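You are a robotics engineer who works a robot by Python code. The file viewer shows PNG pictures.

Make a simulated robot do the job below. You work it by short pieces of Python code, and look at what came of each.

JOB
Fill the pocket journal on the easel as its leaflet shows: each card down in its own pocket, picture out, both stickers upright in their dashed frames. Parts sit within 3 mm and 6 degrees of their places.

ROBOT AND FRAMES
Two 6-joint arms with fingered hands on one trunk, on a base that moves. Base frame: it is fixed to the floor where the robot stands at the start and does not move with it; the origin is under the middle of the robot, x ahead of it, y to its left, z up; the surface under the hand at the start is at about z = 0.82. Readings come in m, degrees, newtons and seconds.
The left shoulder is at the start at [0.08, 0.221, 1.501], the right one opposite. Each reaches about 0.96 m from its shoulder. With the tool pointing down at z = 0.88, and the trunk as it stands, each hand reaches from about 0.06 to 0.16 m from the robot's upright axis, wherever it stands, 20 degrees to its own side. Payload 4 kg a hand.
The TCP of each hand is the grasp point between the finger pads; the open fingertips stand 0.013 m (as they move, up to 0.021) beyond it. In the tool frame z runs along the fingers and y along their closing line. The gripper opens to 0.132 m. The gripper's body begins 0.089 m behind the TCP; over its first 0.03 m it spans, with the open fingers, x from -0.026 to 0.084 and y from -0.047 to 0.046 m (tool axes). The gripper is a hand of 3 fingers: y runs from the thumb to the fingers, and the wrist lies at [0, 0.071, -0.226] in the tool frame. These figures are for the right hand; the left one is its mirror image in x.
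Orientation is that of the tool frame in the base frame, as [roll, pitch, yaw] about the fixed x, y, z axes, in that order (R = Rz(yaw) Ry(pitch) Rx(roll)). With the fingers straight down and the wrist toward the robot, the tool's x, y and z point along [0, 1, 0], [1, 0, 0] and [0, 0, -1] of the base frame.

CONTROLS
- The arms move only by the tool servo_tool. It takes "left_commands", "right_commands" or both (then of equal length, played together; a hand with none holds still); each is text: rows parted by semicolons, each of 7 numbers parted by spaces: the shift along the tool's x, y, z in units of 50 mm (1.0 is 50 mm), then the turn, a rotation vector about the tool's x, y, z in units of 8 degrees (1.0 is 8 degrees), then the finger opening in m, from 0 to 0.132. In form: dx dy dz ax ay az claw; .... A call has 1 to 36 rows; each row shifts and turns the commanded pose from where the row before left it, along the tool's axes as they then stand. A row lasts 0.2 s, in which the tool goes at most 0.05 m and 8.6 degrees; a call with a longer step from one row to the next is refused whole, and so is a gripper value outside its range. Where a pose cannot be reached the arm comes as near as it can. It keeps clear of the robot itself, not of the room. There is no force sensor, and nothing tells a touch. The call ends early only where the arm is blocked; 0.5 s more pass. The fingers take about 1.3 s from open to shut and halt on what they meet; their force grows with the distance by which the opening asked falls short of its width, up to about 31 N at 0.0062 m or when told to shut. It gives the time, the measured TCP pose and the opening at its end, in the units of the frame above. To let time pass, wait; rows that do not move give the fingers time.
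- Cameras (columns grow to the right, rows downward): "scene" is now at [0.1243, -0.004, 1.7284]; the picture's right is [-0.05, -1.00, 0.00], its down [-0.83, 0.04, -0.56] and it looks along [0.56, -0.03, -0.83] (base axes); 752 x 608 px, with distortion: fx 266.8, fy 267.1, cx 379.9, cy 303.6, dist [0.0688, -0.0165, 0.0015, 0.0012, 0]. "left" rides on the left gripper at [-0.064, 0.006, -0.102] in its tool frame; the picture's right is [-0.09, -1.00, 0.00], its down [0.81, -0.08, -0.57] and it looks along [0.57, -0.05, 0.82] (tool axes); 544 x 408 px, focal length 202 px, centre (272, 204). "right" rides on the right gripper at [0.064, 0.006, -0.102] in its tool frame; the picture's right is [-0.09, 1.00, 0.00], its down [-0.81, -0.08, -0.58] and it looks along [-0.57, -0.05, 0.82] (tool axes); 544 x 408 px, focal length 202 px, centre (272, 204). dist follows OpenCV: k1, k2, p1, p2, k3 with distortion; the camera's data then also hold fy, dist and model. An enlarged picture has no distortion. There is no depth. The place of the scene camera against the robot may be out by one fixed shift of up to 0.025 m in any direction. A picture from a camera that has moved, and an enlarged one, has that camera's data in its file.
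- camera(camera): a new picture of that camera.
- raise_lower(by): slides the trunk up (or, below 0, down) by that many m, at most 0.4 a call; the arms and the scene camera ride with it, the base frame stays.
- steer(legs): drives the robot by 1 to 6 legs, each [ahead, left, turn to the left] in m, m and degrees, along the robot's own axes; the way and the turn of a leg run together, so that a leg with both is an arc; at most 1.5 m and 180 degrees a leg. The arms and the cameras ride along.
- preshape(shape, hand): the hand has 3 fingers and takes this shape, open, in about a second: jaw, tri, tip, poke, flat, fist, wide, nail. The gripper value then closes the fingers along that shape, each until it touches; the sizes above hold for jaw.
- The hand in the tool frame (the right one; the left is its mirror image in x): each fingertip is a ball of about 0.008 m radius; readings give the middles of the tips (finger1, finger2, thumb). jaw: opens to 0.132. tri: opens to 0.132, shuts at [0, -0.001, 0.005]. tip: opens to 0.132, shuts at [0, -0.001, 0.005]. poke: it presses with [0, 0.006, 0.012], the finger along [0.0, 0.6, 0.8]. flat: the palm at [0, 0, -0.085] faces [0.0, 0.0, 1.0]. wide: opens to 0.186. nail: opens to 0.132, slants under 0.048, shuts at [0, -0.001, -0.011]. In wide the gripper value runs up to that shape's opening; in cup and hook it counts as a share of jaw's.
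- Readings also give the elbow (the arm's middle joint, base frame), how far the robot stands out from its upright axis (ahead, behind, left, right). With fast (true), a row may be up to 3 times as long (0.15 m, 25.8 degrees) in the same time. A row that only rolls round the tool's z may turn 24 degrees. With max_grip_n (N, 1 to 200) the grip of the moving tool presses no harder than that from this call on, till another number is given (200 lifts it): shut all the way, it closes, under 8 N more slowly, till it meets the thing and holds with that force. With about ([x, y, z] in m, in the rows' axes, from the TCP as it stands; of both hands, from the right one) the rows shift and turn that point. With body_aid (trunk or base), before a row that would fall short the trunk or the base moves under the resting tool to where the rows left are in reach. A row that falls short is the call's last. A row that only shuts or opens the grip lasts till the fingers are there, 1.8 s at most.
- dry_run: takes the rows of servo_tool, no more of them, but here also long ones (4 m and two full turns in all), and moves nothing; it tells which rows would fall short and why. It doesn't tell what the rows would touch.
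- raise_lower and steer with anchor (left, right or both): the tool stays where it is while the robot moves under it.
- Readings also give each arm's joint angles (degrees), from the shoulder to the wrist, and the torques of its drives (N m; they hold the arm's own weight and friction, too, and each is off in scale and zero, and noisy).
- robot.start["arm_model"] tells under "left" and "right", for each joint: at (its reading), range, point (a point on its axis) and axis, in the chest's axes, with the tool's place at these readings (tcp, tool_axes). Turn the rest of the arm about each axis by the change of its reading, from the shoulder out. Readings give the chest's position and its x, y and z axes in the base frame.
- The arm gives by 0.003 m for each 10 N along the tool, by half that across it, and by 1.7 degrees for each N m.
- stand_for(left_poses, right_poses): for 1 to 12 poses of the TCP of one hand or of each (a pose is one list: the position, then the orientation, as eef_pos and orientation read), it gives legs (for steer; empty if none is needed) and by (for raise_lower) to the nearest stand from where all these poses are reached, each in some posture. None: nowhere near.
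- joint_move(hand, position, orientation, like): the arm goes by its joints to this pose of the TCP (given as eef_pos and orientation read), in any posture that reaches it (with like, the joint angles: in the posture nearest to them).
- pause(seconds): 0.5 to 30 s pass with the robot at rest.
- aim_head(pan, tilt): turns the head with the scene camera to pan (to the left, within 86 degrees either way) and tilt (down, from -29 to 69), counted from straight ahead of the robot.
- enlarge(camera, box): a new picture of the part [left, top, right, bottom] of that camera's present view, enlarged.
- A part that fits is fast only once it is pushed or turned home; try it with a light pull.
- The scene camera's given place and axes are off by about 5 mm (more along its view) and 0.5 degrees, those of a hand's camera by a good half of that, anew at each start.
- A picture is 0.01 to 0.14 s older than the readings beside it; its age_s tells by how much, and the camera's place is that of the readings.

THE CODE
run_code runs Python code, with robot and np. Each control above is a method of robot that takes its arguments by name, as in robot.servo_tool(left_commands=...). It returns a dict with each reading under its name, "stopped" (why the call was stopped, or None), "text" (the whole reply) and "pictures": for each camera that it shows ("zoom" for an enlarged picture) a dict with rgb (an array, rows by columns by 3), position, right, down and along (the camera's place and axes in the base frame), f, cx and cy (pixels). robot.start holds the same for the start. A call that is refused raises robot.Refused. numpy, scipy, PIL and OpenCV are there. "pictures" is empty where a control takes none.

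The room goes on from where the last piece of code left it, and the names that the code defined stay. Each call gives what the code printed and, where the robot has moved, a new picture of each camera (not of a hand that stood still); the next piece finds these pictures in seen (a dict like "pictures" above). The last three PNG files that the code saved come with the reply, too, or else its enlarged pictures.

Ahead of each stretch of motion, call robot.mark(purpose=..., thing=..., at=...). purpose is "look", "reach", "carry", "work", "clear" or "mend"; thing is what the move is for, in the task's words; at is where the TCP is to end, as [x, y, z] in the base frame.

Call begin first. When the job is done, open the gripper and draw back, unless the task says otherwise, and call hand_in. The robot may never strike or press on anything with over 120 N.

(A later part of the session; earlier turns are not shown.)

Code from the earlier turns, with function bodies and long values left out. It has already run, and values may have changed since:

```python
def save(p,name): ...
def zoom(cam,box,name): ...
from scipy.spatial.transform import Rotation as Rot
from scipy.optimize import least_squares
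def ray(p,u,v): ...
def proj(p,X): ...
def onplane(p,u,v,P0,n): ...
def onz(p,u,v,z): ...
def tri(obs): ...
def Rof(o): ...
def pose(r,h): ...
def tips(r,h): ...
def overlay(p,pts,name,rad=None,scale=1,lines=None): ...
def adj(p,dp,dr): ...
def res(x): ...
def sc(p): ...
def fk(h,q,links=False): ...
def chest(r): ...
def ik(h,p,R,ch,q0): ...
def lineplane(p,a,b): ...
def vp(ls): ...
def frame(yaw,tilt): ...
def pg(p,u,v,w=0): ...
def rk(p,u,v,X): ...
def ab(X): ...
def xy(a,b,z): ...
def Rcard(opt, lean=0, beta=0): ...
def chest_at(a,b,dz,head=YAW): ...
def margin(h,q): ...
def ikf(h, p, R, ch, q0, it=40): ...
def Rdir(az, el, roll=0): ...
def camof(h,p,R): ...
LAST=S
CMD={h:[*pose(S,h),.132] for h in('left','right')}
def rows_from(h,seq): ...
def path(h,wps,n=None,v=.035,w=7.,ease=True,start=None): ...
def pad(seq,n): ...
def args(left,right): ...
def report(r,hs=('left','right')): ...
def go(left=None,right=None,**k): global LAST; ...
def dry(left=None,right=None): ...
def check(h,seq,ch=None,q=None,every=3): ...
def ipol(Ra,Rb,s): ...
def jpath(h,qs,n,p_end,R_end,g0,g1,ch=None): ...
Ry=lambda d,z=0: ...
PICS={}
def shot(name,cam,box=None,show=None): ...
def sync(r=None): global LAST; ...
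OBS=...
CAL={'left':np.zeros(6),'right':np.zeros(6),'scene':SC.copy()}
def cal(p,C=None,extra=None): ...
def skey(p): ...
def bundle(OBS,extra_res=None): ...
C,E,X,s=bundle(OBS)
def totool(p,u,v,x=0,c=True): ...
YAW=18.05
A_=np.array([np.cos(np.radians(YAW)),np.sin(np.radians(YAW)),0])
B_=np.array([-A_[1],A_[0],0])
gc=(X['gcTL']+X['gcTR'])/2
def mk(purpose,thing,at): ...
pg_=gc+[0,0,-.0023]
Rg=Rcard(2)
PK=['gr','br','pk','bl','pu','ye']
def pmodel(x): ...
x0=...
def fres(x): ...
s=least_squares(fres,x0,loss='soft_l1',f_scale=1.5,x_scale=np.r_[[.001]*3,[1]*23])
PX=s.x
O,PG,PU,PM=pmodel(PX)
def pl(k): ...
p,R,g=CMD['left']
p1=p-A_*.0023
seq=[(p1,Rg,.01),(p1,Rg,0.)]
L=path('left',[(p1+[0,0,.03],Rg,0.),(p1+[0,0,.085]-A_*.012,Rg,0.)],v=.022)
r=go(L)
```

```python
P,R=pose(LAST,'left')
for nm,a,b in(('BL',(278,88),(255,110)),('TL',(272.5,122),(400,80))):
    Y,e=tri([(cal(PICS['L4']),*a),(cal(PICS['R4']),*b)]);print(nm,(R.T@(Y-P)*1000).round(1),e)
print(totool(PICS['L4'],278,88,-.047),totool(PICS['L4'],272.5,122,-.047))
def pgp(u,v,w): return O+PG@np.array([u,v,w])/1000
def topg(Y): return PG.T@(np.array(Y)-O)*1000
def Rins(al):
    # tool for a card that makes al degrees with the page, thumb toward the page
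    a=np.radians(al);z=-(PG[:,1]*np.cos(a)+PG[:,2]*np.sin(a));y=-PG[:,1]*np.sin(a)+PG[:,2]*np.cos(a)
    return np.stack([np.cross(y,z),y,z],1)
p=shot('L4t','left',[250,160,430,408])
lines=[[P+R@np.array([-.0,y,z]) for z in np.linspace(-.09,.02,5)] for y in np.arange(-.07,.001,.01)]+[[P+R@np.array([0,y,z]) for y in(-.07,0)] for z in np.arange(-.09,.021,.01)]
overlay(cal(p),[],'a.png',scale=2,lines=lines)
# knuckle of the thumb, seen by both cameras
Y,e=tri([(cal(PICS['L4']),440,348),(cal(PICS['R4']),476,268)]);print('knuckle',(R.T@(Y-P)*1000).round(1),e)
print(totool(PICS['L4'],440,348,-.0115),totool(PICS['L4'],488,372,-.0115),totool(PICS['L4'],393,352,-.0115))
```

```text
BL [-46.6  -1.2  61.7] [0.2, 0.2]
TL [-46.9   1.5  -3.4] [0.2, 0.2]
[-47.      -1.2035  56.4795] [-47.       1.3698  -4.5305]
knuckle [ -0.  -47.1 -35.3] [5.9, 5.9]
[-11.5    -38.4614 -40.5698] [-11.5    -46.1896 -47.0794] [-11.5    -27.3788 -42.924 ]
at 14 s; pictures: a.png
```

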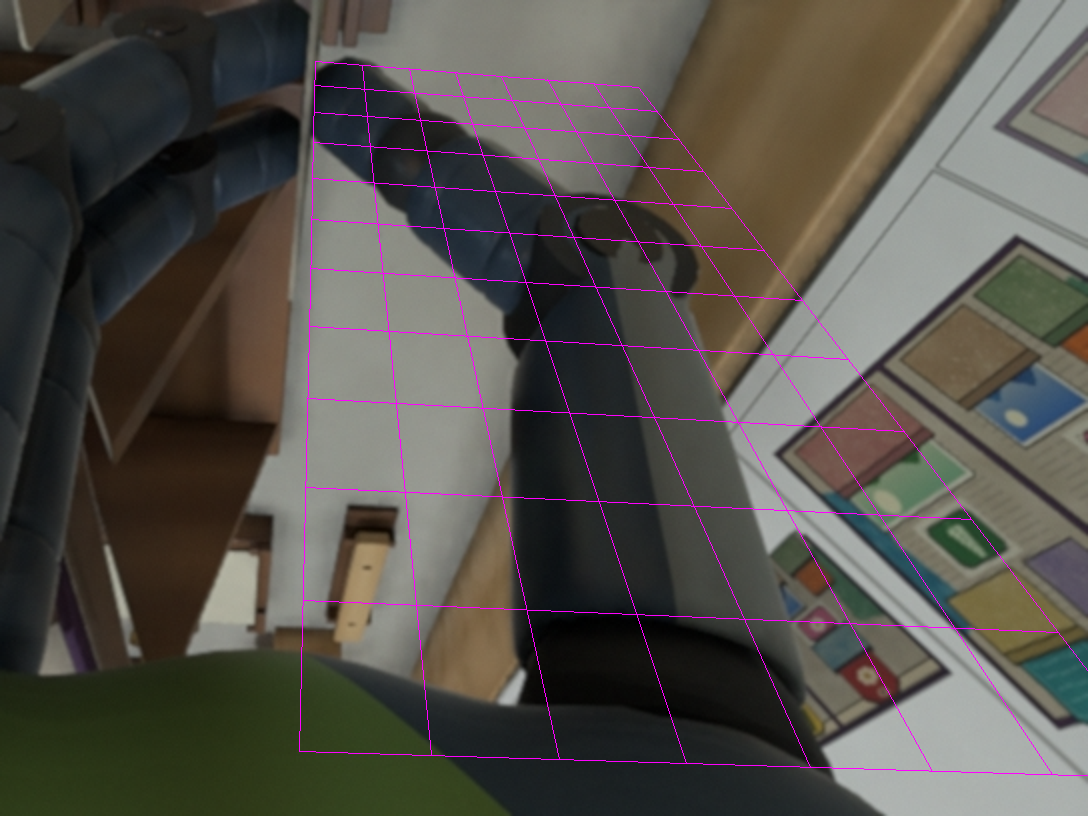

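```python
def clear(seq,hw,zb):
    out=[]
    for p,R,g in seq:
        pts=[(np.array([x,-.001,zb]),0) for x in(-hw,hw)]+[(np.array([0,-.0375-g/4,-.042]),.0115),(np.array([0,-.0085-g/2,.0044]),.009),(np.array([-.064,.006,-.102]),.025)]
        row=[]
        for q,rad in pts:
            u,v,w=topg(p+R@q);row.append(round(w-rad*1000) if u>-100-rad*1000 and v<120+rad*1000 else None)
        out.append((ab(p*1000).round(0).tolist(),row))
    return out
def tcp_for(bottom,al,zb,yb=-.0012,xc=0):
    R=Rins(al);return pgp(*bottom)-R@np.array([xc,yb,zb]),R
uc=PU['pk'].mean();pp,Rp=tcp_for((uc,-29,5),38,.0617)
# the earlier readings were noisy: start from their mean offset to the commanded pose
CMD['left'][0]=CMD['left'][0]+np.array([-.0005,.0012,-.0006]);CMD['left'][1]=Rot.from_rotvec(np.radians([-.1,.1,-.3])).as_matrix()@CMD['left'][1]
L=path('left',[(xy(.70,-.166,.984),ipol(Rg,Rp,.2),0),(xy(.63,-.20,.984),ipol(Rg,Rp,.5),0),(xy(.615,-.32,.982),Rp,0),(pp+PG@np.array([-.025,.004,.016]),Rp,0),(pp,Rp,0)],v=.035)
for c in clear(L,.047,.062):print(c)
q=check('left',L,every=4)
mk('carry','green landscape card',pp)
r=go(L)
shot('L5','left',[200,60,360,260],'a.png');shot('R5','right',[215,135,335,235],'b.png')
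```

```text
([770.0, -164.0, 977.0], [None, None, None, None, None])
([743.0, -162.0, 981.0], [None, None, None, None, None])
([709.0, -165.0, 984.0], [None, None, None, None, None])
([673.0, -172.0, 984.0], [None, None, None, None, None])
([639.0, -188.0, 984.0], [None, None, None, None, None])
([626.0, -215.0, 984.0], [None, 31, None, None, None])
([620.0, -249.0, 983.0], [None, 35, 54, 53, None])
([617.0, -286.0, 982.0], [None, 36, 58, 56, 115])
([615.0, -322.0, 982.0], [37, 37, 60, 57, 118])
([617.0, -357.0, 983.0], [35, 35, 59, 56, 117])
([624.0, -392.0, 985.0], [30, 30, 54, 51, 112])
([634.0, -425.0, 986.0], [22, 22, 46, 43, 104])
([644.0, -448.0, 979.0], [11, 11, 34, 31, 92])
([648.0, -455.0, 975.0], [5, 5, 29, 26, 86])
0 [ 0.77  -0.164  0.977] [ -18.   10.    0.   97.  -23.  -74. -144.] 0.0 28.0
4 [ 0.639 -0.188  0.984] [ -35.   -3.    0.  113.  -34.  -82. -130.] 0.0 33.0
8 [ 0.615 -0.322  0.982] [ -50.   11.    0.   94.  -44.  -85. -116.] 0.0 30.0
12 [ 0.644 -0.448  0.979] [ -52.   33.    0.   61.  -45.  -78. -106.] 0.0 37.0
13 [ 0.648 -0.455  0.975] [ -52.   35.    0.   57.  -46.  -77. -105.] 0.0 38.0
left abz [ 0.6489 -0.454   0.9767] err mm [0.9 1.  2.2] deg [-0.13 -0.24  0.04] grip 0.0 q [-52.1, 33.9, 0.0, 59.2, -46.0, -77.5, -105.4]
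stopped None t 17.5
at 17 s; pictures: scene, left, a.png, b.png
```

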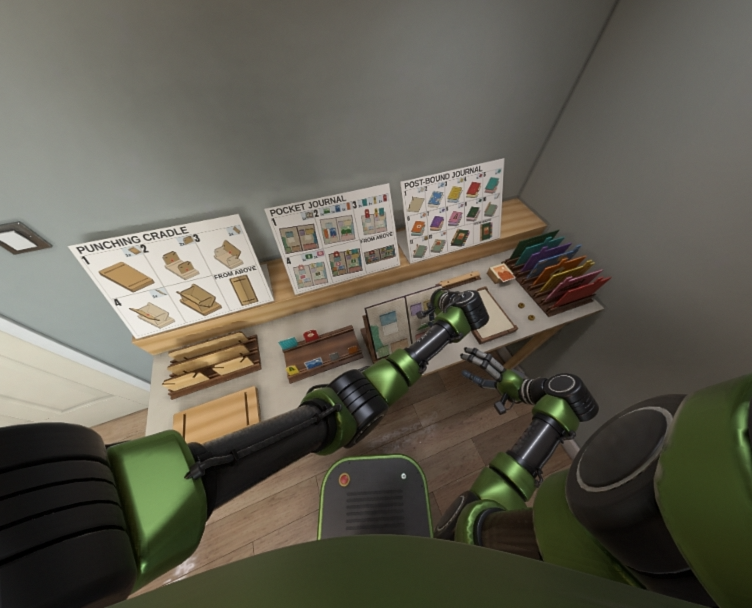

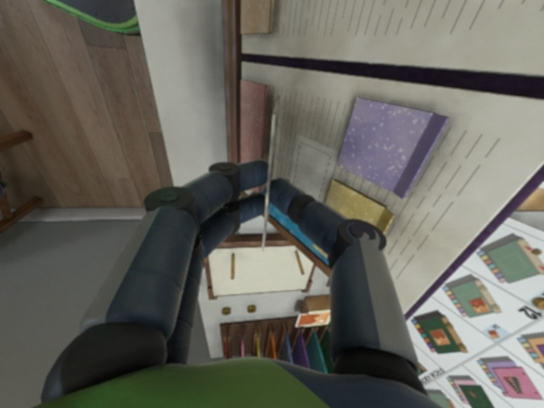

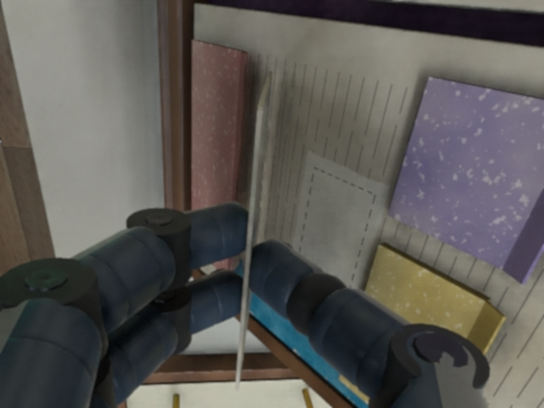

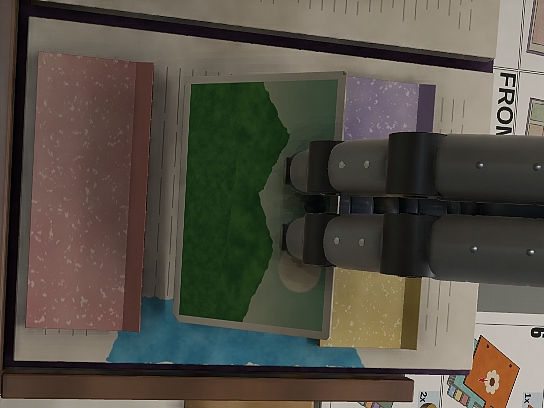

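```python
from scipy.ndimage import map_coordinates, gaussian_filter
def edge_hits(p,img,A,B,rng,step=6,trim=.08):
    a,b=proj(p,[A,B]);Ln=np.linalg.norm(b-a)
    if Ln<8 or Ln>3000 or min((A-p['position'])@p['along'],(B-p['position'])@p['along'])<.02: return []
    n=np.array([a[1]-b[1],b[0]-a[0]])/Ln;tt=(b-a)/Ln;out=[];H,W=img.shape[:2];d=np.arange(-rng,rng+.01,.25)
    for t in np.linspace(trim,1-trim,max(3,int(Ln/step))):
        Y=A+(B-A)*t;c=proj(p,Y)[0]
        if not(rng+2<c[0]<W-rng-2 and rng+2<c[1]<H-rng-2):continue
        prof=0
        for k in(-2,-1,0,1,2):
            xy_=c+tt*k+d[:,None]*n;prof=prof+np.stack([map_coordinates(img[...,j],[xy_[:,1],xy_[:,0]],order=1) for j in range(3)],1)/5
        g=np.linalg.norm(np.gradient(prof,axis=0),axis=1)*4;i=np.argmax(g*np.exp(-(d/rng)**2*.5))
        if g[i]>3 and 0<i<len(d)-1: out.append((t,c+d[i]*n,n,g[i]))
    return out
def page_edges(which=None):
    Ed=[]
    for k in which or PK:
        Ed+=[(PM[k+a],PM[k+b]) for a,b in(('BL','TL'),('BR','TR'),('TL','TR'),('LL','LR'),('BL','BR'),('TL','LL'),('TR','LR'))]
    return Ed
def fixcam(p,which=None,verbose=True,pts=None):
    q0=cal(p);img=gaussian_filter(p['rgb'].astype(float),(.7,.7,0));x=np.zeros(6);Ed=page_edges(which)
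    def prior(x): return np.r_[x[:3]/.001,x[3:]/np.radians(.25)]
    if pts:
        f=lambda x:np.r_[np.concatenate([proj(adj(q0,x[:3],x[3:]),PM[k])[0]-uv for k,uv in pts.items()]),prior(x)]
        x=least_squares(f,x,x_scale=.001).x
    for rng in((3,2) if pts else (8,4,2.5)):
        q=adj(q0,x[:3],x[3:]);Hs=[(A+(B-A)*t,uv,n) for A,B in Ed for t,uv,n,g in edge_hits(q,img,A,B,rng)]
        Y,UV,N=map(np.array,zip(*Hs))
        f=lambda x:np.r_[((proj(adj(q0,x[:3],x[3:]),Y)-UV)*N).sum(1)/2,prior(x)]
        s=least_squares(f,x,loss='cauchy',f_scale=rng/6,x_scale=.001);x=s.x
    if verbose:print('cam fix',(x[:3]*1000).round(1),np.degrees(x[3:]).round(2),'n',len(Y),'med px',np.median(np.abs(s.fun[:-6]))*2)
    return adj(q0,x[:3],x[3:])
cr=fixcam(PICS['R5'],['pk','pu','ye']);cl=fixcam(PICS['L5'],['pk','pu'],pts=dict(puBL=(428,77),puBR=(388,214),pkBL=(192,41),pkLL=(248,52),fRBL=(314,168),fRTL=(375,194),puLR=(523,283)))
for nm,a,b in(('BL',(269,72),(185,75)),('TL',(260,108),(346,71)),('TR',(237,390),(330,338))):
    Y,e=tri([(cl,*a),(cr,*b)]);print(nm,topg(Y).round(1),e)
P,R=pose(LAST,'left')
for x in(-.047,.047):print('by reading',topg(P+R@np.array([x,-.0012,.0617])).round(1),topg(P+R@np.array([x,.0015,-.0034])).round(1))
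for w in(5,7,9):print(w,topg(onplane(cr,185,75,pgp(0,0,w),PG[:,2])).round(1),topg(onplane(cr,173,321,pgp(0,0,w),PG[:,2])).round(1))
print(PU['pk'])
ln=pl('pk')+pl('pu')+pl('ye');overlay(cr,[],'a.png',scale=2,lines=ln);overlay(cl,[],'b.png',scale=2,lines=ln)
```

```text
cam fix [1.8 0.3 0.2] [-0.04  0.01  0.04] n 319 med px 0.26519256817419734
cam fix [-0.1 -0.2 -0.7] [0.02 0.18 0.08] n 194 med px 0.15464445980708597
BL [ 66.7 -25.4   4.1] [0.5, 0.5]
TL [66.9 23.9 47.1] [0.1, 0.1]
TR [160.   24.4  46.6] [0.3, 0.3]
by reading [ 66.6 -26.6   4.9] [66.3 22.9 47.3]
by reading [160.6 -26.3   5. ] [160.3  23.3  47.4]
5 [ 66.4 -25.7   5. ] [160.6 -25.1   5. ]
7 [ 66.8 -26.    7. ] [160.4 -25.4   7. ]
9 [ 67.1 -26.3   9. ] [160.2 -25.7   9. ]
[ 62.9337 165.0809]
at 17 s; pictures: a.png, b.png
```

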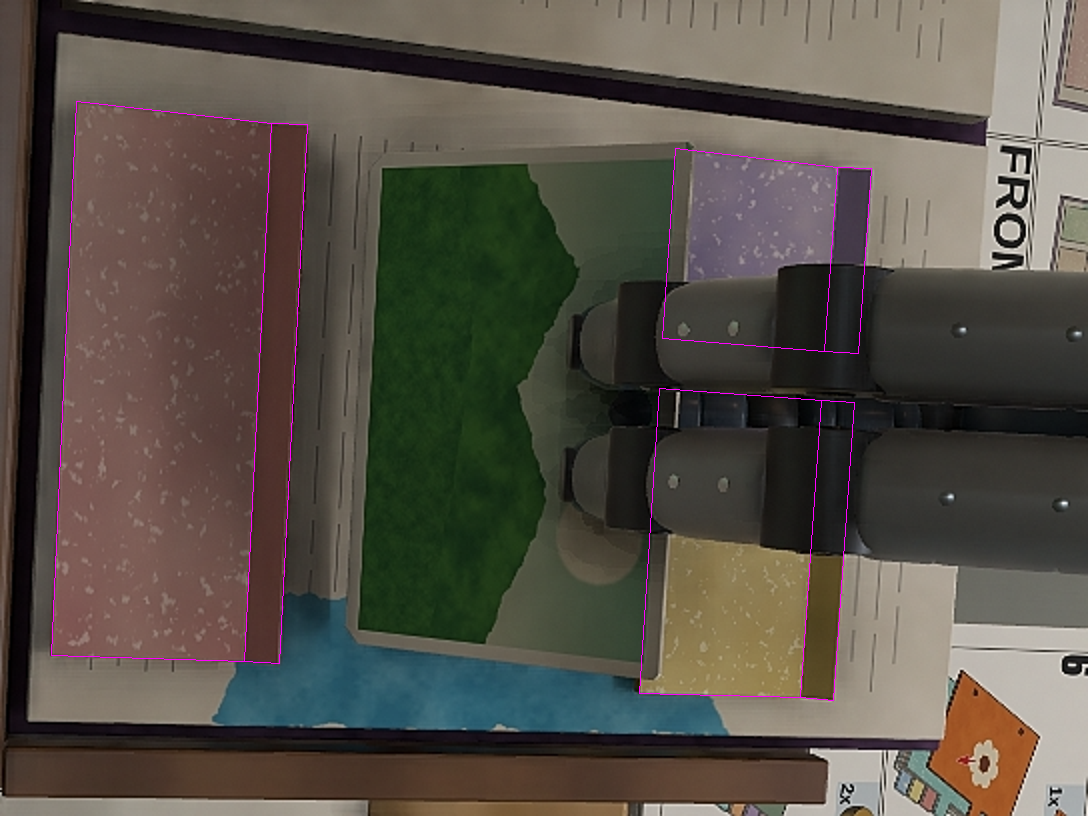

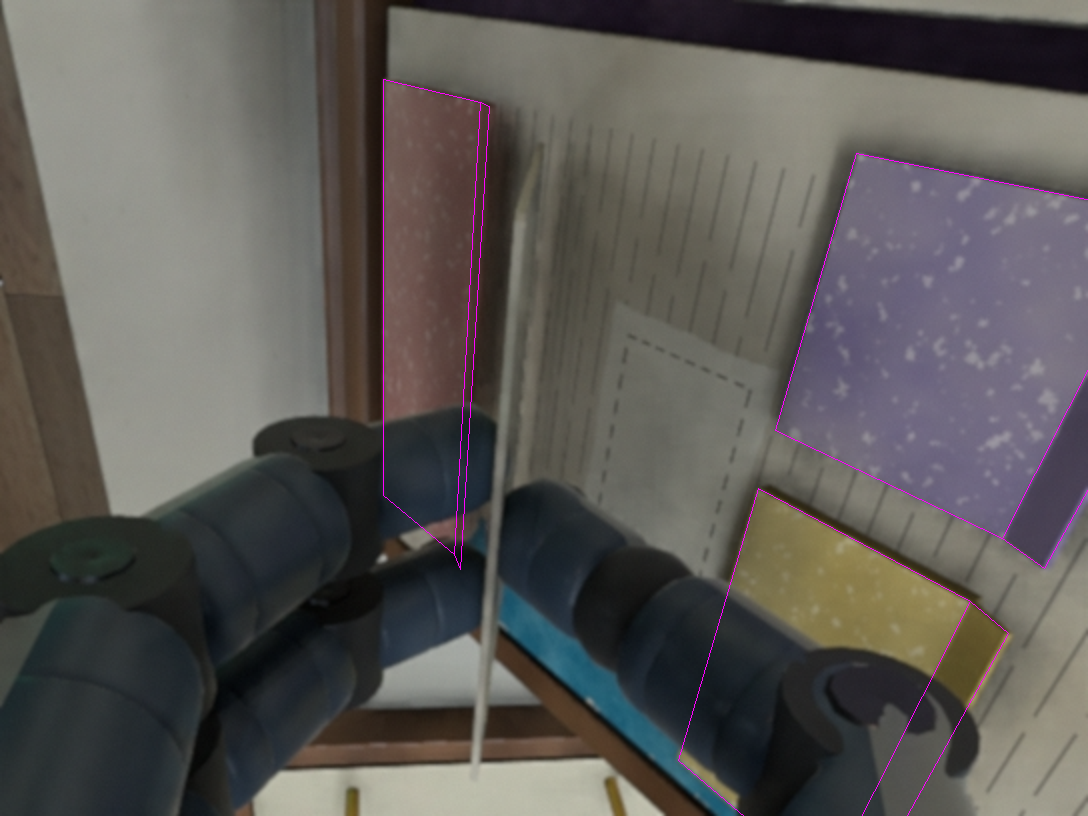

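```python
def insert_seq(G0,Lg,du,vt,al_end=24,al0=38):
    p,R,g=CMD['left'];wp=[]
    for vB,al in((vt+12.4,al0-1),(vt+6.4,al_end+5),(vt,al_end)):
        G=np.array([vB+Lg*np.cos(np.radians(al)),.6+Lg*np.sin(np.radians(al))])
        wp.append((p+PG@np.array([du,*(G-G0)])/1000,R,0.))
    return path('left',wp,v=.0045)
L=insert_seq(np.array([17.8,42.]),57.5,.5,-44.4);print(len(L))
r=go(L)
shot('L6','left',[200,60,360,260],'a.png');shot('R6','right',[215,135,335,235],'b.png')
cr=fixcam(PICS['R6'],['pk','pu','ye'])
```

```text
7
left abz [ 0.6591 -0.4564  0.9588] err mm [ 1.  -1.   1.7] deg [-0.13 -0.24  0.04] grip 0.0 q [-51.2, 35.4, 0.0, 53.7, -46.5, -74.1, -103.1]
stopped None t 19.2
cam fix [ 1.6  0.1 -0. ] [-0.08 -0.06  0.08] n 300 med px 0.2344670468729209
at 19 s; pictures: scene, left, a.png, b.png
```

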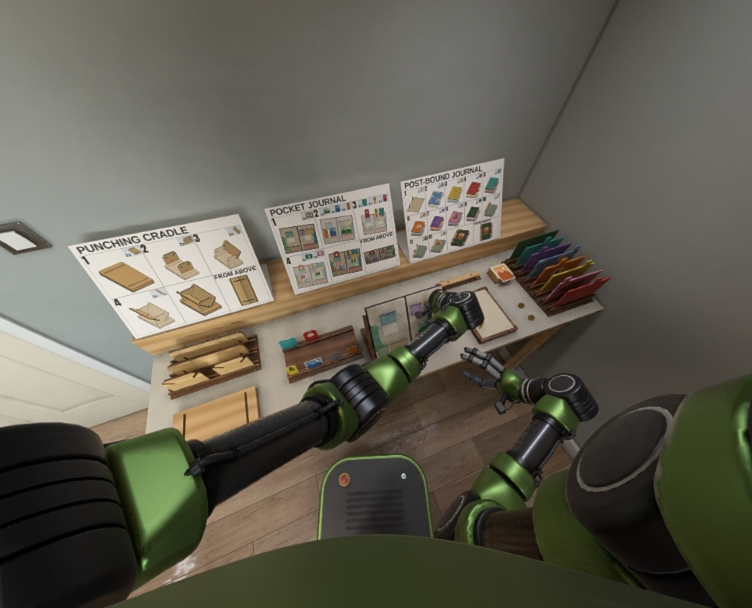

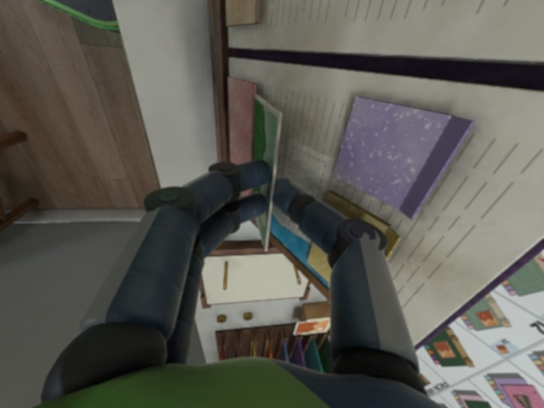

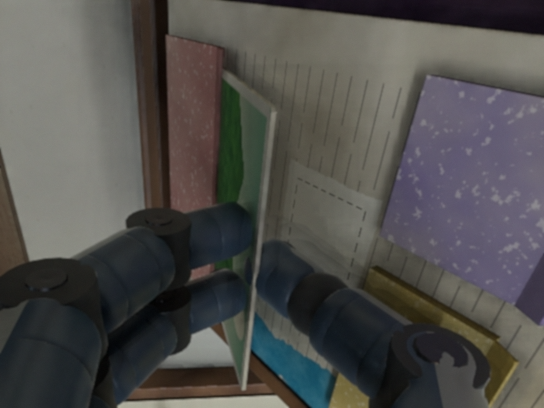

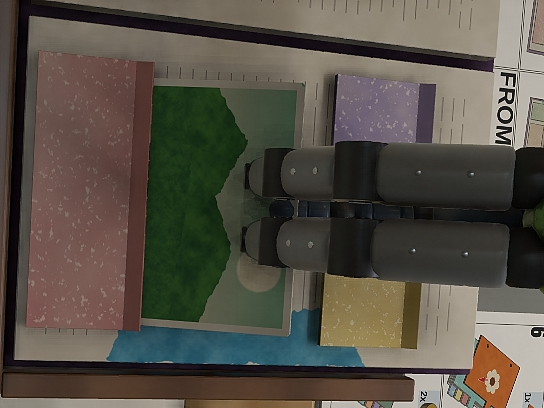

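```python
cl=fixcam(PICS['L6'],['pk','pu'],pts=dict(puBL=(426,75),puBR=(384,231),pkBL=(167,35),pkLL=(222,47),fRBL=(297,178),fRTL=(366,209)))
Q={}
for nm,a,b in(('TL',(274,109),(305,83)),('TR',(244,388),(289,335))):
    Y,e=tri([(cl,*a),(cr,*b)]);Q[nm]=topg(Y);print(nm,topg(Y).round(1),e)
v,w=(Q['TL']+Q['TR'])[1:]/2;al=np.degrees(np.arcsin((w-.6)/65.6));print(al,v-65.6*np.cos(np.radians(al)))
```

```text
cam fix [-0.1 -2.1 -1.6] [0.07 0.08 0.03] n 186 med px 0.1526279033587639
TL [68.9 15.5 26.6] [0.2, 0.2]
TR [161.9  15.1  26.5] [0.5, 0.5]
23.33060376239179 -44.926439660325826
at 19 s; pictures: none, as the robot has not moved
```

```python
p,R,g=CMD['left'];p1=p+PG@np.array([-1.6,-.4,0])/1000
def dpg(u,v,w): return PG@np.array([u,v,w])/1000
go([(p1,R,0.)])
mk('clear','green landscape card',p1+dpg(0,28,22))
go([(p1,R,.008)]+path('left',[(p1+dpg(0,13,4.5),R,.008),(p1+dpg(0,28,22),R,.012)],v=.007,start=(p1,R,.008)))
shot('L7','left',[200,40,360,240],'a.png');shot('R7','right',[215,135,335,235],'b.png')
```

```text
left abz [ 0.6589 -0.4538  0.9587] err mm [ 0.7 -0.1  1.9] deg [-0.13 -0.24  0.04] grip 0.0 q [-51.1, 34.9, 0.0, 54.6, -46.4, -74.2, -103.4]
stopped None t 20.2
left abz [ 0.653  -0.4546  0.9928] err mm [ 0.1 -1.1  0.8] deg [-0.13 -0.24  0.04] grip 0.0106 q [-51.6, 34.0, 0.0, 61.7, -45.5, -78.9, -107.7]
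stopped None t 23.7
at 24 s; pictures: scene, left, a.png, b.png
```

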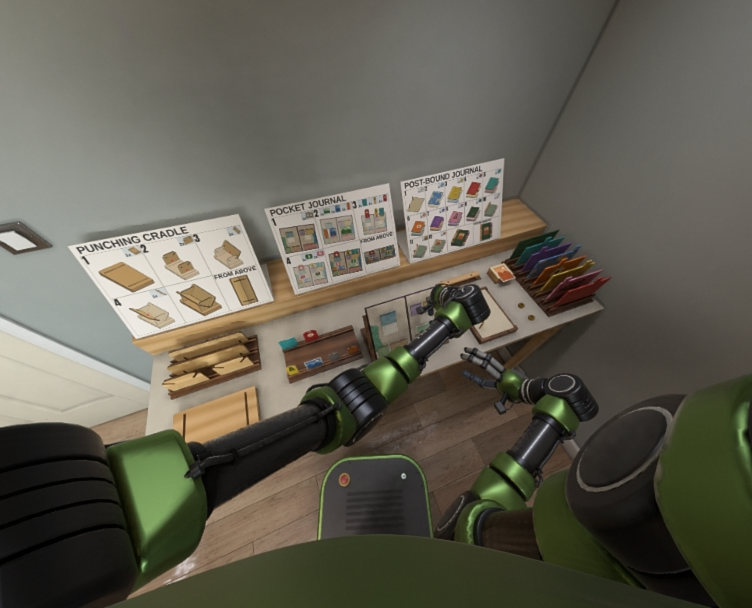

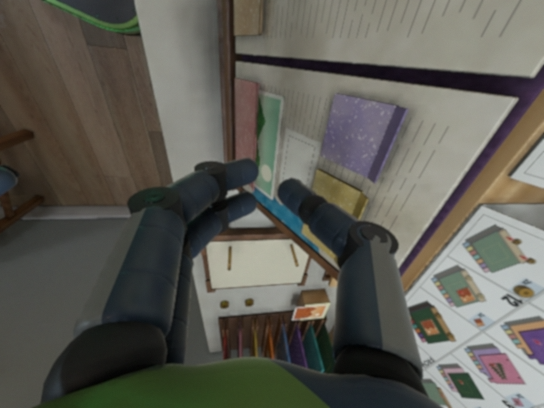

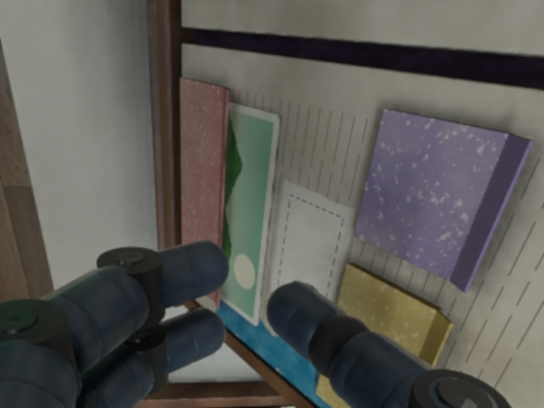

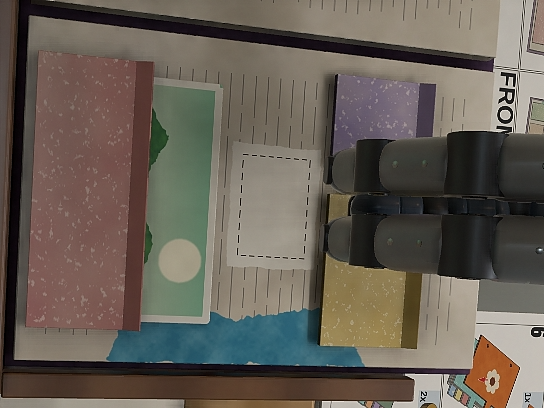

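```python
cr=fixcam(PICS['R7'],['pk','pu','ye'])
def onpg(c,u,v,w): return topg(onplane(c,u,v,pgp(0,0,w),PG[:,2])).round(1)
for uv in((222,85),(209,322),(156,78),(143,321)):print(onpg(cr,*uv,1.3))
# card planes from the fit: front row and back row
for k in('bcTL','bcTR','gcTL','gcTR','hole','flower'):print(k,ab(X[k]*1000).round(1))
def oncard(n,u,v,a): 
    p=PICS[n];return ab(onplane(cal(p,CAL,E.get(skey(p))),u,v,A_*a,A_)*1000).round(1)
af=.6923;abk=.7926
print('orange',[oncard('R3',*uv,af) for uv in((176,95),(187,105),(182,194),(170,206),(20,121),(17,229))])
print('orange',[oncard('R4',*uv,af) for uv in((131,72),(139,80),(135,148),(126,157))])
print('yellow',[oncard('L1f',*uv,af) for uv in((381,37),(383,66),(358,129),(335,152),(289,48),(264,141))])
print('yellow',[oncard('R1r',*uv,af) for uv in((329,66),(336,75),(335,97),(327,106))])
print('teal',[oncard('L0b',*uv,abk) for uv in((198,389),(194,381),(176,273),(179,263))],[oncard('R1r',*uv,abk) for uv in((352,143),(349,198))])
print('red',[oncard('L0b',*uv,abk) for uv in((165,183),(143,155),(128,78),(141,33))],[oncard('R4',*uv,abk) for uv in((237,67),(263,38))])
shot('R7z','right',[225,140,305,225],'a.png')
```

```text
cam fix [1.4 0.2 0.3] [-0.07 -0.02  0.04] n 305 med px 0.24062380935091773
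[ 68.3 -10.4   1.3]
[161.3 -10.2   1.3]
[ 68.3 -36.2   1.3]
[161.8 -36.3   1.3]
bcTL [692.  -24.9 895.9]
bcTR [692.5 -78.5 895.6]
gcTL [ 791.9 -118.3  894. ]
gcTR [ 791.7 -211.7  894.1]
hole [792.8 -64.9 904.2]
flower [792.3 -64.8 881.6]
orange [array([ 692.3, -169.9,  889.9]), array([ 692.3, -173.2,  893.4]), array([ 692.3, -197.1,  893.3]), array([ 692.3, -199.9,  889.9]), array([ 692.3, -169.2,  841.3]), array([ 692.3, -199.6,  842. ])]
orange [array([ 692.3, -170. ,  889.7]), array([ 692.3, -173.4,  893.1]), array([ 692.3, -197.6,  892.9]), array([ 692.3, -200.3,  889.5])]
yellow [array([692.3,  33.1, 897.9]), array([692.3,  26. , 905. ]), array([692.3,  10.2, 905.4]), array([692.3,   3.4, 897.9]), array([692.3,  33.7, 838.1]), array([692.3,   3. , 843.1])]
yellow [array([692.3,  33.9, 899.8]), array([692.3,  26.1, 906. ]), array([692.3,   9.3, 906.3]), array([692.3,   3.1, 900.2])]
teal [array([792.6,  39.2, 899.4]), array([792.6,  34.3, 901.6]), array([792.6, -10.8, 901.7]), array([792.6, -13.5, 898.1])] [array([792.6,  38. , 901.9]), array([792.6, -12.4, 902.5])]
red [array([792.6, -42.3, 898.9]), array([792.6, -53.1, 910.7]), array([792.6, -75.4, 911.6]), array([792.6, -87.4, 898.6])] [array([792.6, -87.1, 900.2]), array([792.6, -76.1, 912. ])]
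at 24 s; pictures: a.png
```

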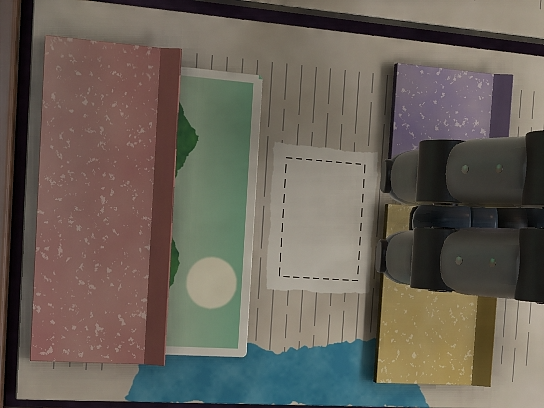

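```python
CARD=dict(blue=dict(a=.6923,b=-.0517,top=.8958,w=53.6,pk='br',name='blue mountain card'),
 orange=dict(a=.6923,b=-.1850,top=.8932,w=30.2,pk='gr',name='orange ticket card'),
 teal=dict(a=.7926,b=.0128,top=.9018,w=52.7,pk='ye',name='teal card'),
 yellow=dict(a=.6923,b=.0183,top=.9057,w=30.4,pk='pu',name='yellow tag card'),
 red=dict(a=.7926,b=-.0648,top=.9118,w=45,pk='bl',name='red tag card'))
def look_grip(c,nm):
    p=shot(nm,'left',[200,110,360,230]);q=cal(p);P,R=pose(LAST,'left');img=p['rgb'].astype(float).min(2)
    zt=(P[2]-c['top']);ys=np.arange(-.007,.007,.0001);out=[]
    for x in(-.008,0,.008):
        uv=proj(q,[P+R@np.array([x,y,zt]) for y in ys]);pr=gaussian_filter(map_coordinates(img,[uv[:,1],uv[:,0]],order=1),3);out.append(ys[np.argmax(pr)]*1000)
    print('card edge at tool y',np.round(out,1))
    overlay(q,list(tips(LAST,'left')),'a.png',.008,2,lines=[[xy(c['a'],c['b']+s*c['w']/2000,c['top']) for s in(-1,1)]])
    return np.median(out)
c=CARD['blue'];pgr=xy(c['a'],c['b'],c['top']-.0028)
mk('reach',c['name'],pgr)
L=path('left',[(xy(.64,-.38,1.0),Rp,.016),(xy(.645,-.21,.995),ipol(Rp,Rg,.5),.02),(pgr+[0,0,.055]-B_*.012,Rg,.02),(pgr+[0,0,.025],Rg,.02),(pgr,Rg,.02)],v=.035)
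print([x[1] for x in clear(L,0,0)][:8]);q=check('left',L,every=20)
r=go(L);dy=look_grip(c,'L8');shot('R8','right',[225,0,315,68],'b.png')
```

```text
[[49, 49, 33, 27, 93], [56, 56, 39, 33, 99], [62, 62, 44, 38, 105], [64, 64, 45, 40, 106], [65, 65, 46, 41, 107], [66, 66, 46, 41, 106], [64, 64, 43, 38, None], [None, None, None, None, None]]
0 [ 0.651 -0.445  0.993] [ -51.   33.    0.   64.  -45.  -79. -109.] 0.1 36.0
15 [ 0.692 -0.052  0.893] [ -10.  -10.    0.  106.  -20.  -60. -147.] 0.1 25.0
left abz [ 0.6911 -0.051   0.8916] err mm [-1.3  0.2 -1.4] deg [-0.32 -0.32  0.45] grip 0.0172 q [-10.0, -11.0, 0.0, 106.2, -20.5, -60.2, -146.7]
stopped None t 28.0
card edge at tool y [-0.1  0.   0.1]
at 28 s; pictures: scene, left, a.png, b.png
```

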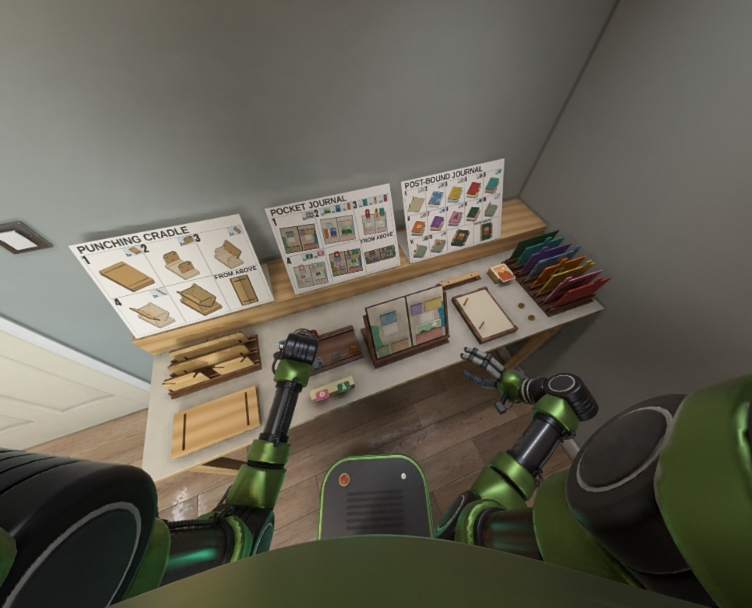

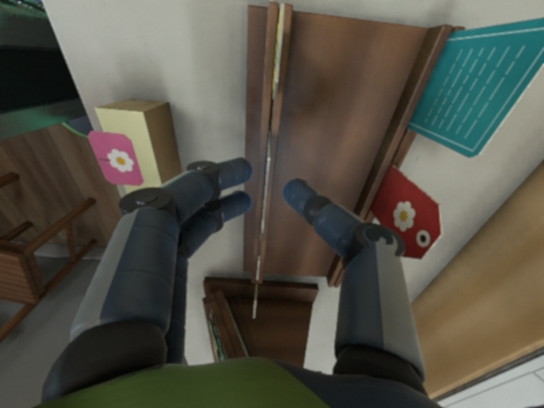

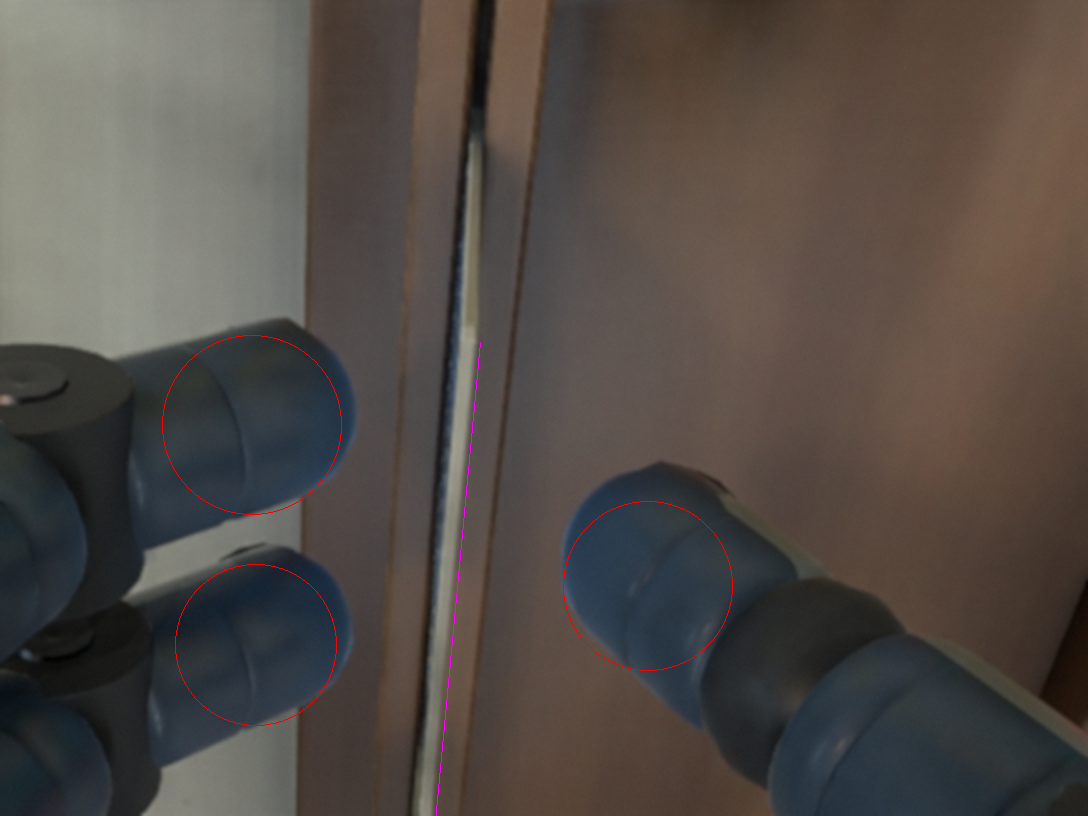

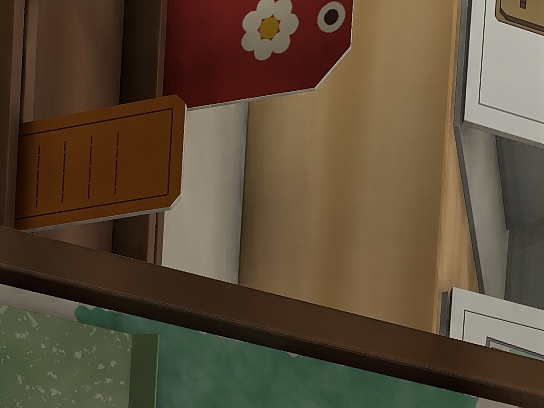

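```python
FLOOR=.828
def pinch(dy,n=6):
    p,R,g=CMD['left'];p1=p+R[:,1]*(dy+.5)/1000
    r=go([(p1,R,0.)] if abs(dy+.5)<.8 else [(p1,R,.01),(p1,R,0.)],max_grip_n=n)
    print(r['left_fingertips']);return p1
def measure(c,nL,nR,boxR,boxL=[190,50,360,250]):
    global cr,cl
    shot(nL,'left',boxL);shot(nR,'right',boxR)
    cr=fixcam(PICS[nR],c.get('near'));cl=fixcam(PICS[nL],c.get('nearL',c.get('near')))
    ln=sum([pl(k) for k in PK],[]);ln=[l for l in ln if all((np.array(y)-cl['position'])@cl['along']>.02 for y in l)]
    overlay(cl,[],'a.png',scale=2,lines=ln);overlay(cr,[],'b.png',scale=2,lines=ln)
    P,R=pose(LAST,'left')
    for x in(-c['w']/2000,c['w']/2000):print('by reading',topg(P+R@np.array([x,-.0012,c['zb']])).round(1),topg(P+R@np.array([x,.0015,-.0034])).round(1))
    print('pocket',PU[c['pk']],PU[c['pk']].mean())
p1=pinch(dy);c['zb']=c['top']-.0034-FLOOR
pp,Rp=tcp_for((PU['br'].mean(),-29,6),38,c['zb'])
L=path('left',[(p1+[0,0,.028],Rg,0),(p1+[0,0,.07]-A_*.02-B_*.015,ipol(Rg,Rp,.2),0),(xy(.632,-.17,.983),ipol(Rg,Rp,.7),0),(pp+dpg(-45,2,20),Rp,0),(pp,Rp,0)],v=.035)
for x in clear(L,.027,c['zb']):print(x)
mk('carry',c['name'],pp)
r=go(L)
c['near']=['gr','br','bl','pk'];c['nearL']=['gr','br','bl']
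measure(c,'L9','R9',[215,65,325,160])
```

```text
left abz [ 0.691  -0.0514  0.8915] err mm [-0.9  0.  -1.5] deg [-0.32 -0.32  0.45] grip 0.0001 q [-10.1, -11.0, 0.0, 106.1, -20.5, -60.2, -146.6]
stopped None t 29.3
[[-0.0119, 0.0077, 0.005], [0.0116, 0.0068, 0.0054], [0.0, -0.0066, 0.0043]]
([692.0, -52.0, 902.0], [None, None, None, None, None])
([691.0, -52.0, 926.0], [None, None, None, None, None])
([676.0, -62.0, 958.0], [None, None, None, None, None])
([665.0, -82.0, 970.0], [None, None, None, None, None])
([652.0, -112.0, 976.0], [None, None, None, None, None])
([640.0, -147.0, 981.0], [None, None, None, None, None])
([629.0, -179.0, 984.0], [None, None, None, None, None])
([624.0, -212.0, 986.0], [None, None, None, None, None])
([624.0, -247.0, 988.0], [None, 31, 54, 52, None])
([627.0, -280.0, 989.0], [28, 28, 53, 50, 110])
([633.0, -311.0, 988.0], [22, 22, 47, 44, 105])
([643.0, -334.0, 980.0], [11, 11, 36, 33, 94])
([646.0, -342.0, 978.0], [6, 6, 31, 28, 89])
left abz [ 0.6447 -0.3398  0.9773] err mm [-1.9  1.2 -0.4] deg [-0.04  0.11  0.14] grip 0.0001 q [-47.7, 15.5, 0.0, 87.9, -43.4, -82.0, -116.0]
stopped None t 32.6
cam fix [1.9 0.  0.1] [-0.1  -0.01  0.16] n 263 med px 0.2659391966036476
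cam fix [ 1.3 -0.9 -0.7] [0.1  0.22 0.33] n 228 med px 0.2150513406742385
by reading [-27.7 -30.1   7.2] [-27.7  21.7  51. ]
by reading [ 25.9 -30.1   7.1] [25.9 21.8 50.9]
pocket [-30.0784  31.8046] 0.8630697534580261
at 33 s; pictures: scene, left, a.png, b.png
```

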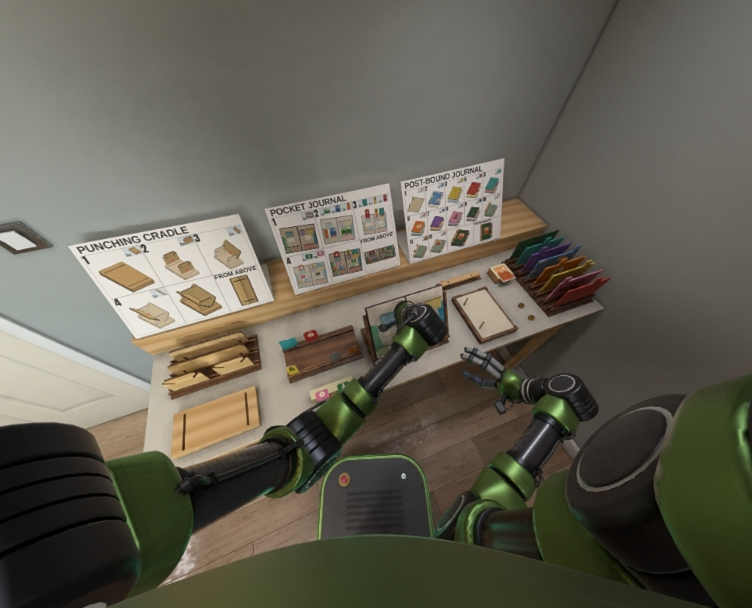

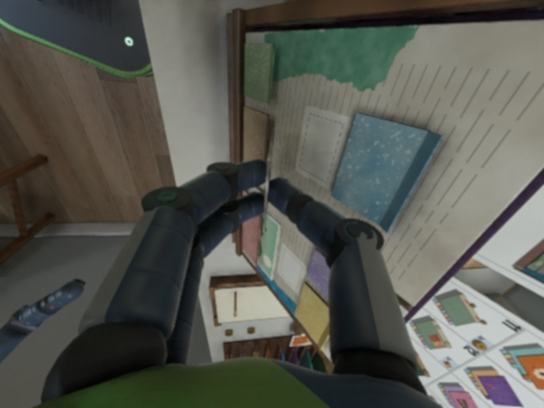

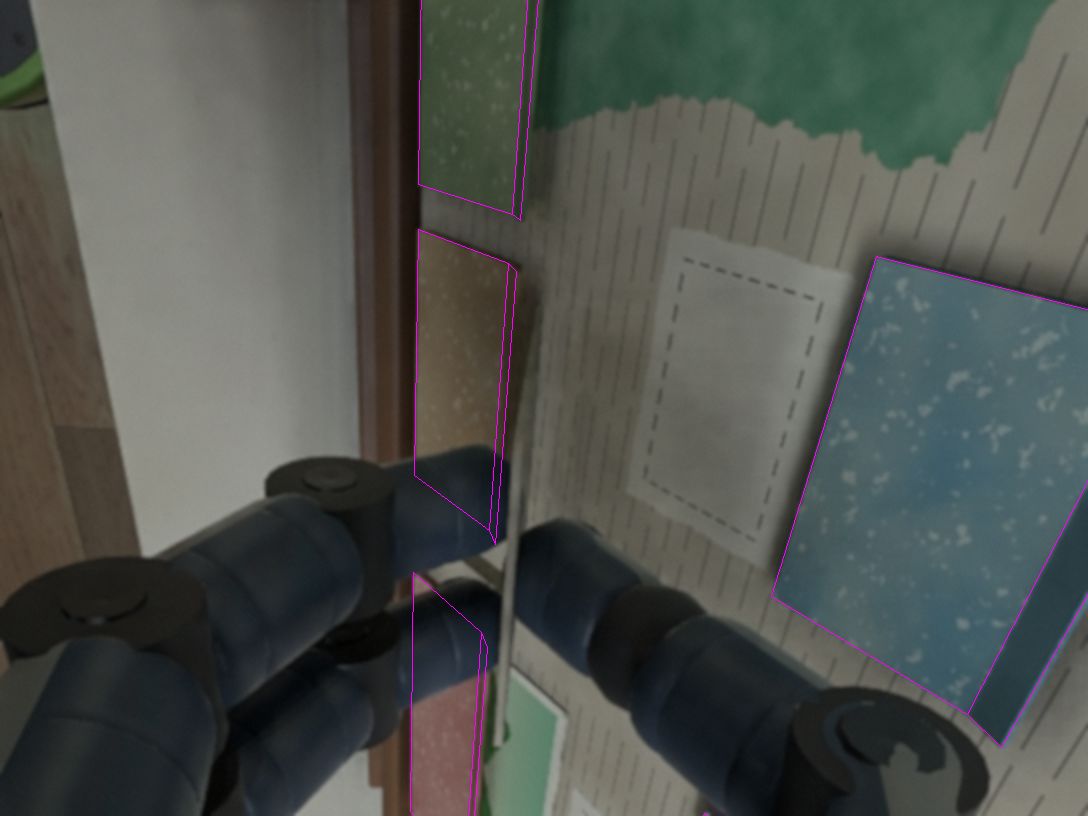

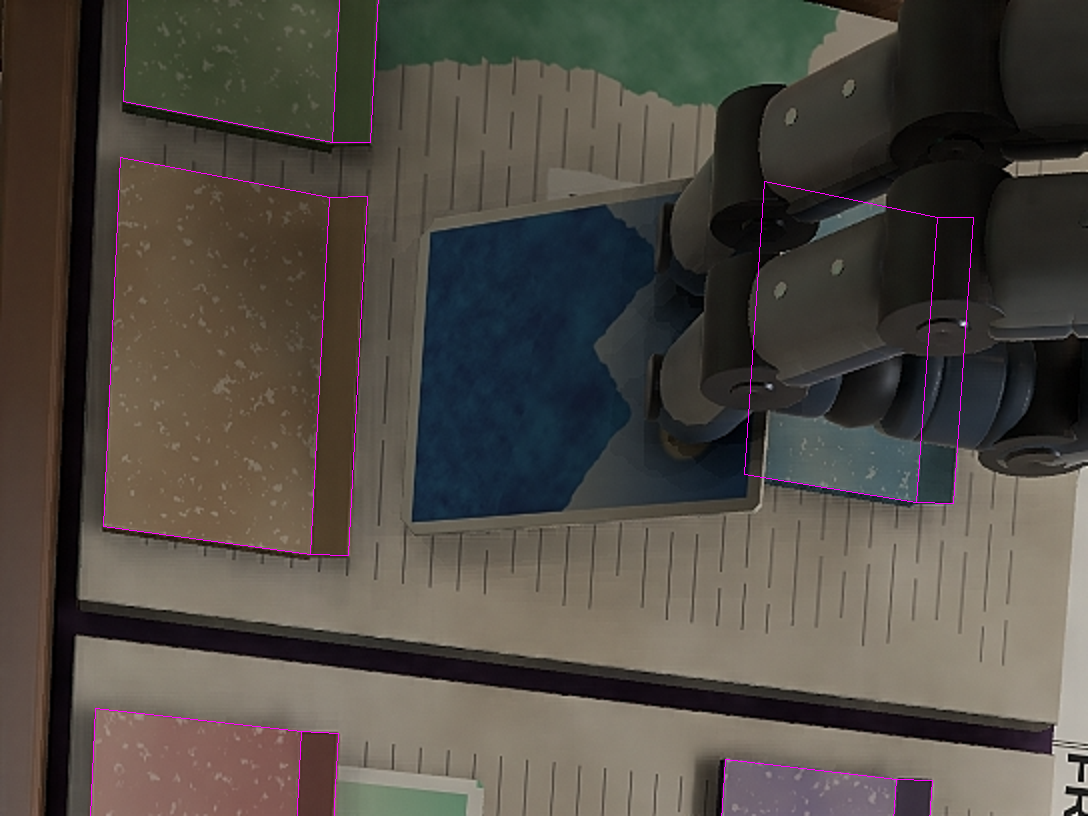

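```python
def fitcard(c,obsR,obsL,H0,al0=41,s=2):
    # page-frame pose: bottom middle (u,v,w), angle to the page, small roll and yaw
    P,R=pose(LAST,'left');b0=topg(P+R@np.array([0,-.0012,c['zb']]))
    def pts(x,face):
        M=Rot.from_euler('xyz',[x[3],x[4],x[5]],degrees=True).as_matrix();W=c['w']/2;H=x[6]
        return {k:pgp(*(x[:3]+M@np.array([a,b,face]))) for k,(a,b) in dict(BL=(-W,0),BR=(W,0),TL=(-W,H),TR=(W,H),**c.get('extra',lambda W,H:{})(W,H)).items()}
    def f(x):
        r=[];A=pts(x,.6);B=pts(x,0)
        for k,uv in obsR.items(): r+=list(proj(cr,A[k])[0]-((np.array(uv)+.5)/s-.5))
        for k,uv in obsL.items(): r+=list((proj(cl,B[k])[0]-((np.array(uv)+.5)/s-.5))*[1,.3])
        return np.r_[r,(x[:3]-b0)/3,(x[3]-al0)/4,x[4]/.7,x[5]/1.,(x[6]-H0)/1.]
    so=least_squares(f,np.r_[b0,al0,0,0,H0]);x=so.x
    print('bottom middle',x[:3].round(1),'angle',x[3:6].round(1),'H',x[6].round(1),'res',so.fun[:-7].round(1));return x
x=fitcard(c,dict(BL=(420,221),BR=(403,535),TR=(759,511)),dict(BL=(538,305),TR=(499,742)),67.5)
```

```text
bottom middle [  0.5 -28.4   7.2] angle [39.2  1.  -0.4] H 66.8 res [ 0.6  0.9 -0.9 -0.2  0.  -0.9 -0.3 -0.1  0.2  0.8]
at 33 s; pictures: none, as the robot has not moved
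```

```python
def gpoint(x,below=8.2):
    Lg=x[6]-below;a=np.radians(x[3]);return np.array([x[1]+Lg*np.cos(a),x[2]+Lg*np.sin(a)]),Lg
G0,Lg=gpoint(x)
r=go(insert_seq(G0,Lg,0.1,-44.4))
measure(c,'L10','R10',[215,65,325,160])
```

```text
left abz [ 0.6581 -0.3416  0.9635] err mm [-1.1 -0.4  2.5] deg [-0.13  0.08  0.14] grip 0.0001 q [-46.3, 16.4, 0.0, 84.1, -43.2, -79.0, -115.0]
stopped None t 34.3
cam fix [-1.8 -0.1 -5.7] [ 0.16 -1.25  0.03] n 257 med px 0.25405326932851613
cam fix [-0.7 -1.7 -0.6] [0.08 0.02 0.18] n 221 med px 0.27546315842640645
by reading [-25.7 -35.4 -11.4] [-25.8  16.4  32.4]
by reading [ 27.9 -35.3 -11.5] [27.8 16.6 32.3]
pocket [-30.0784  31.8046] 0.8630697534580261
at 34 s; pictures: scene, left, a.png, b.png
```

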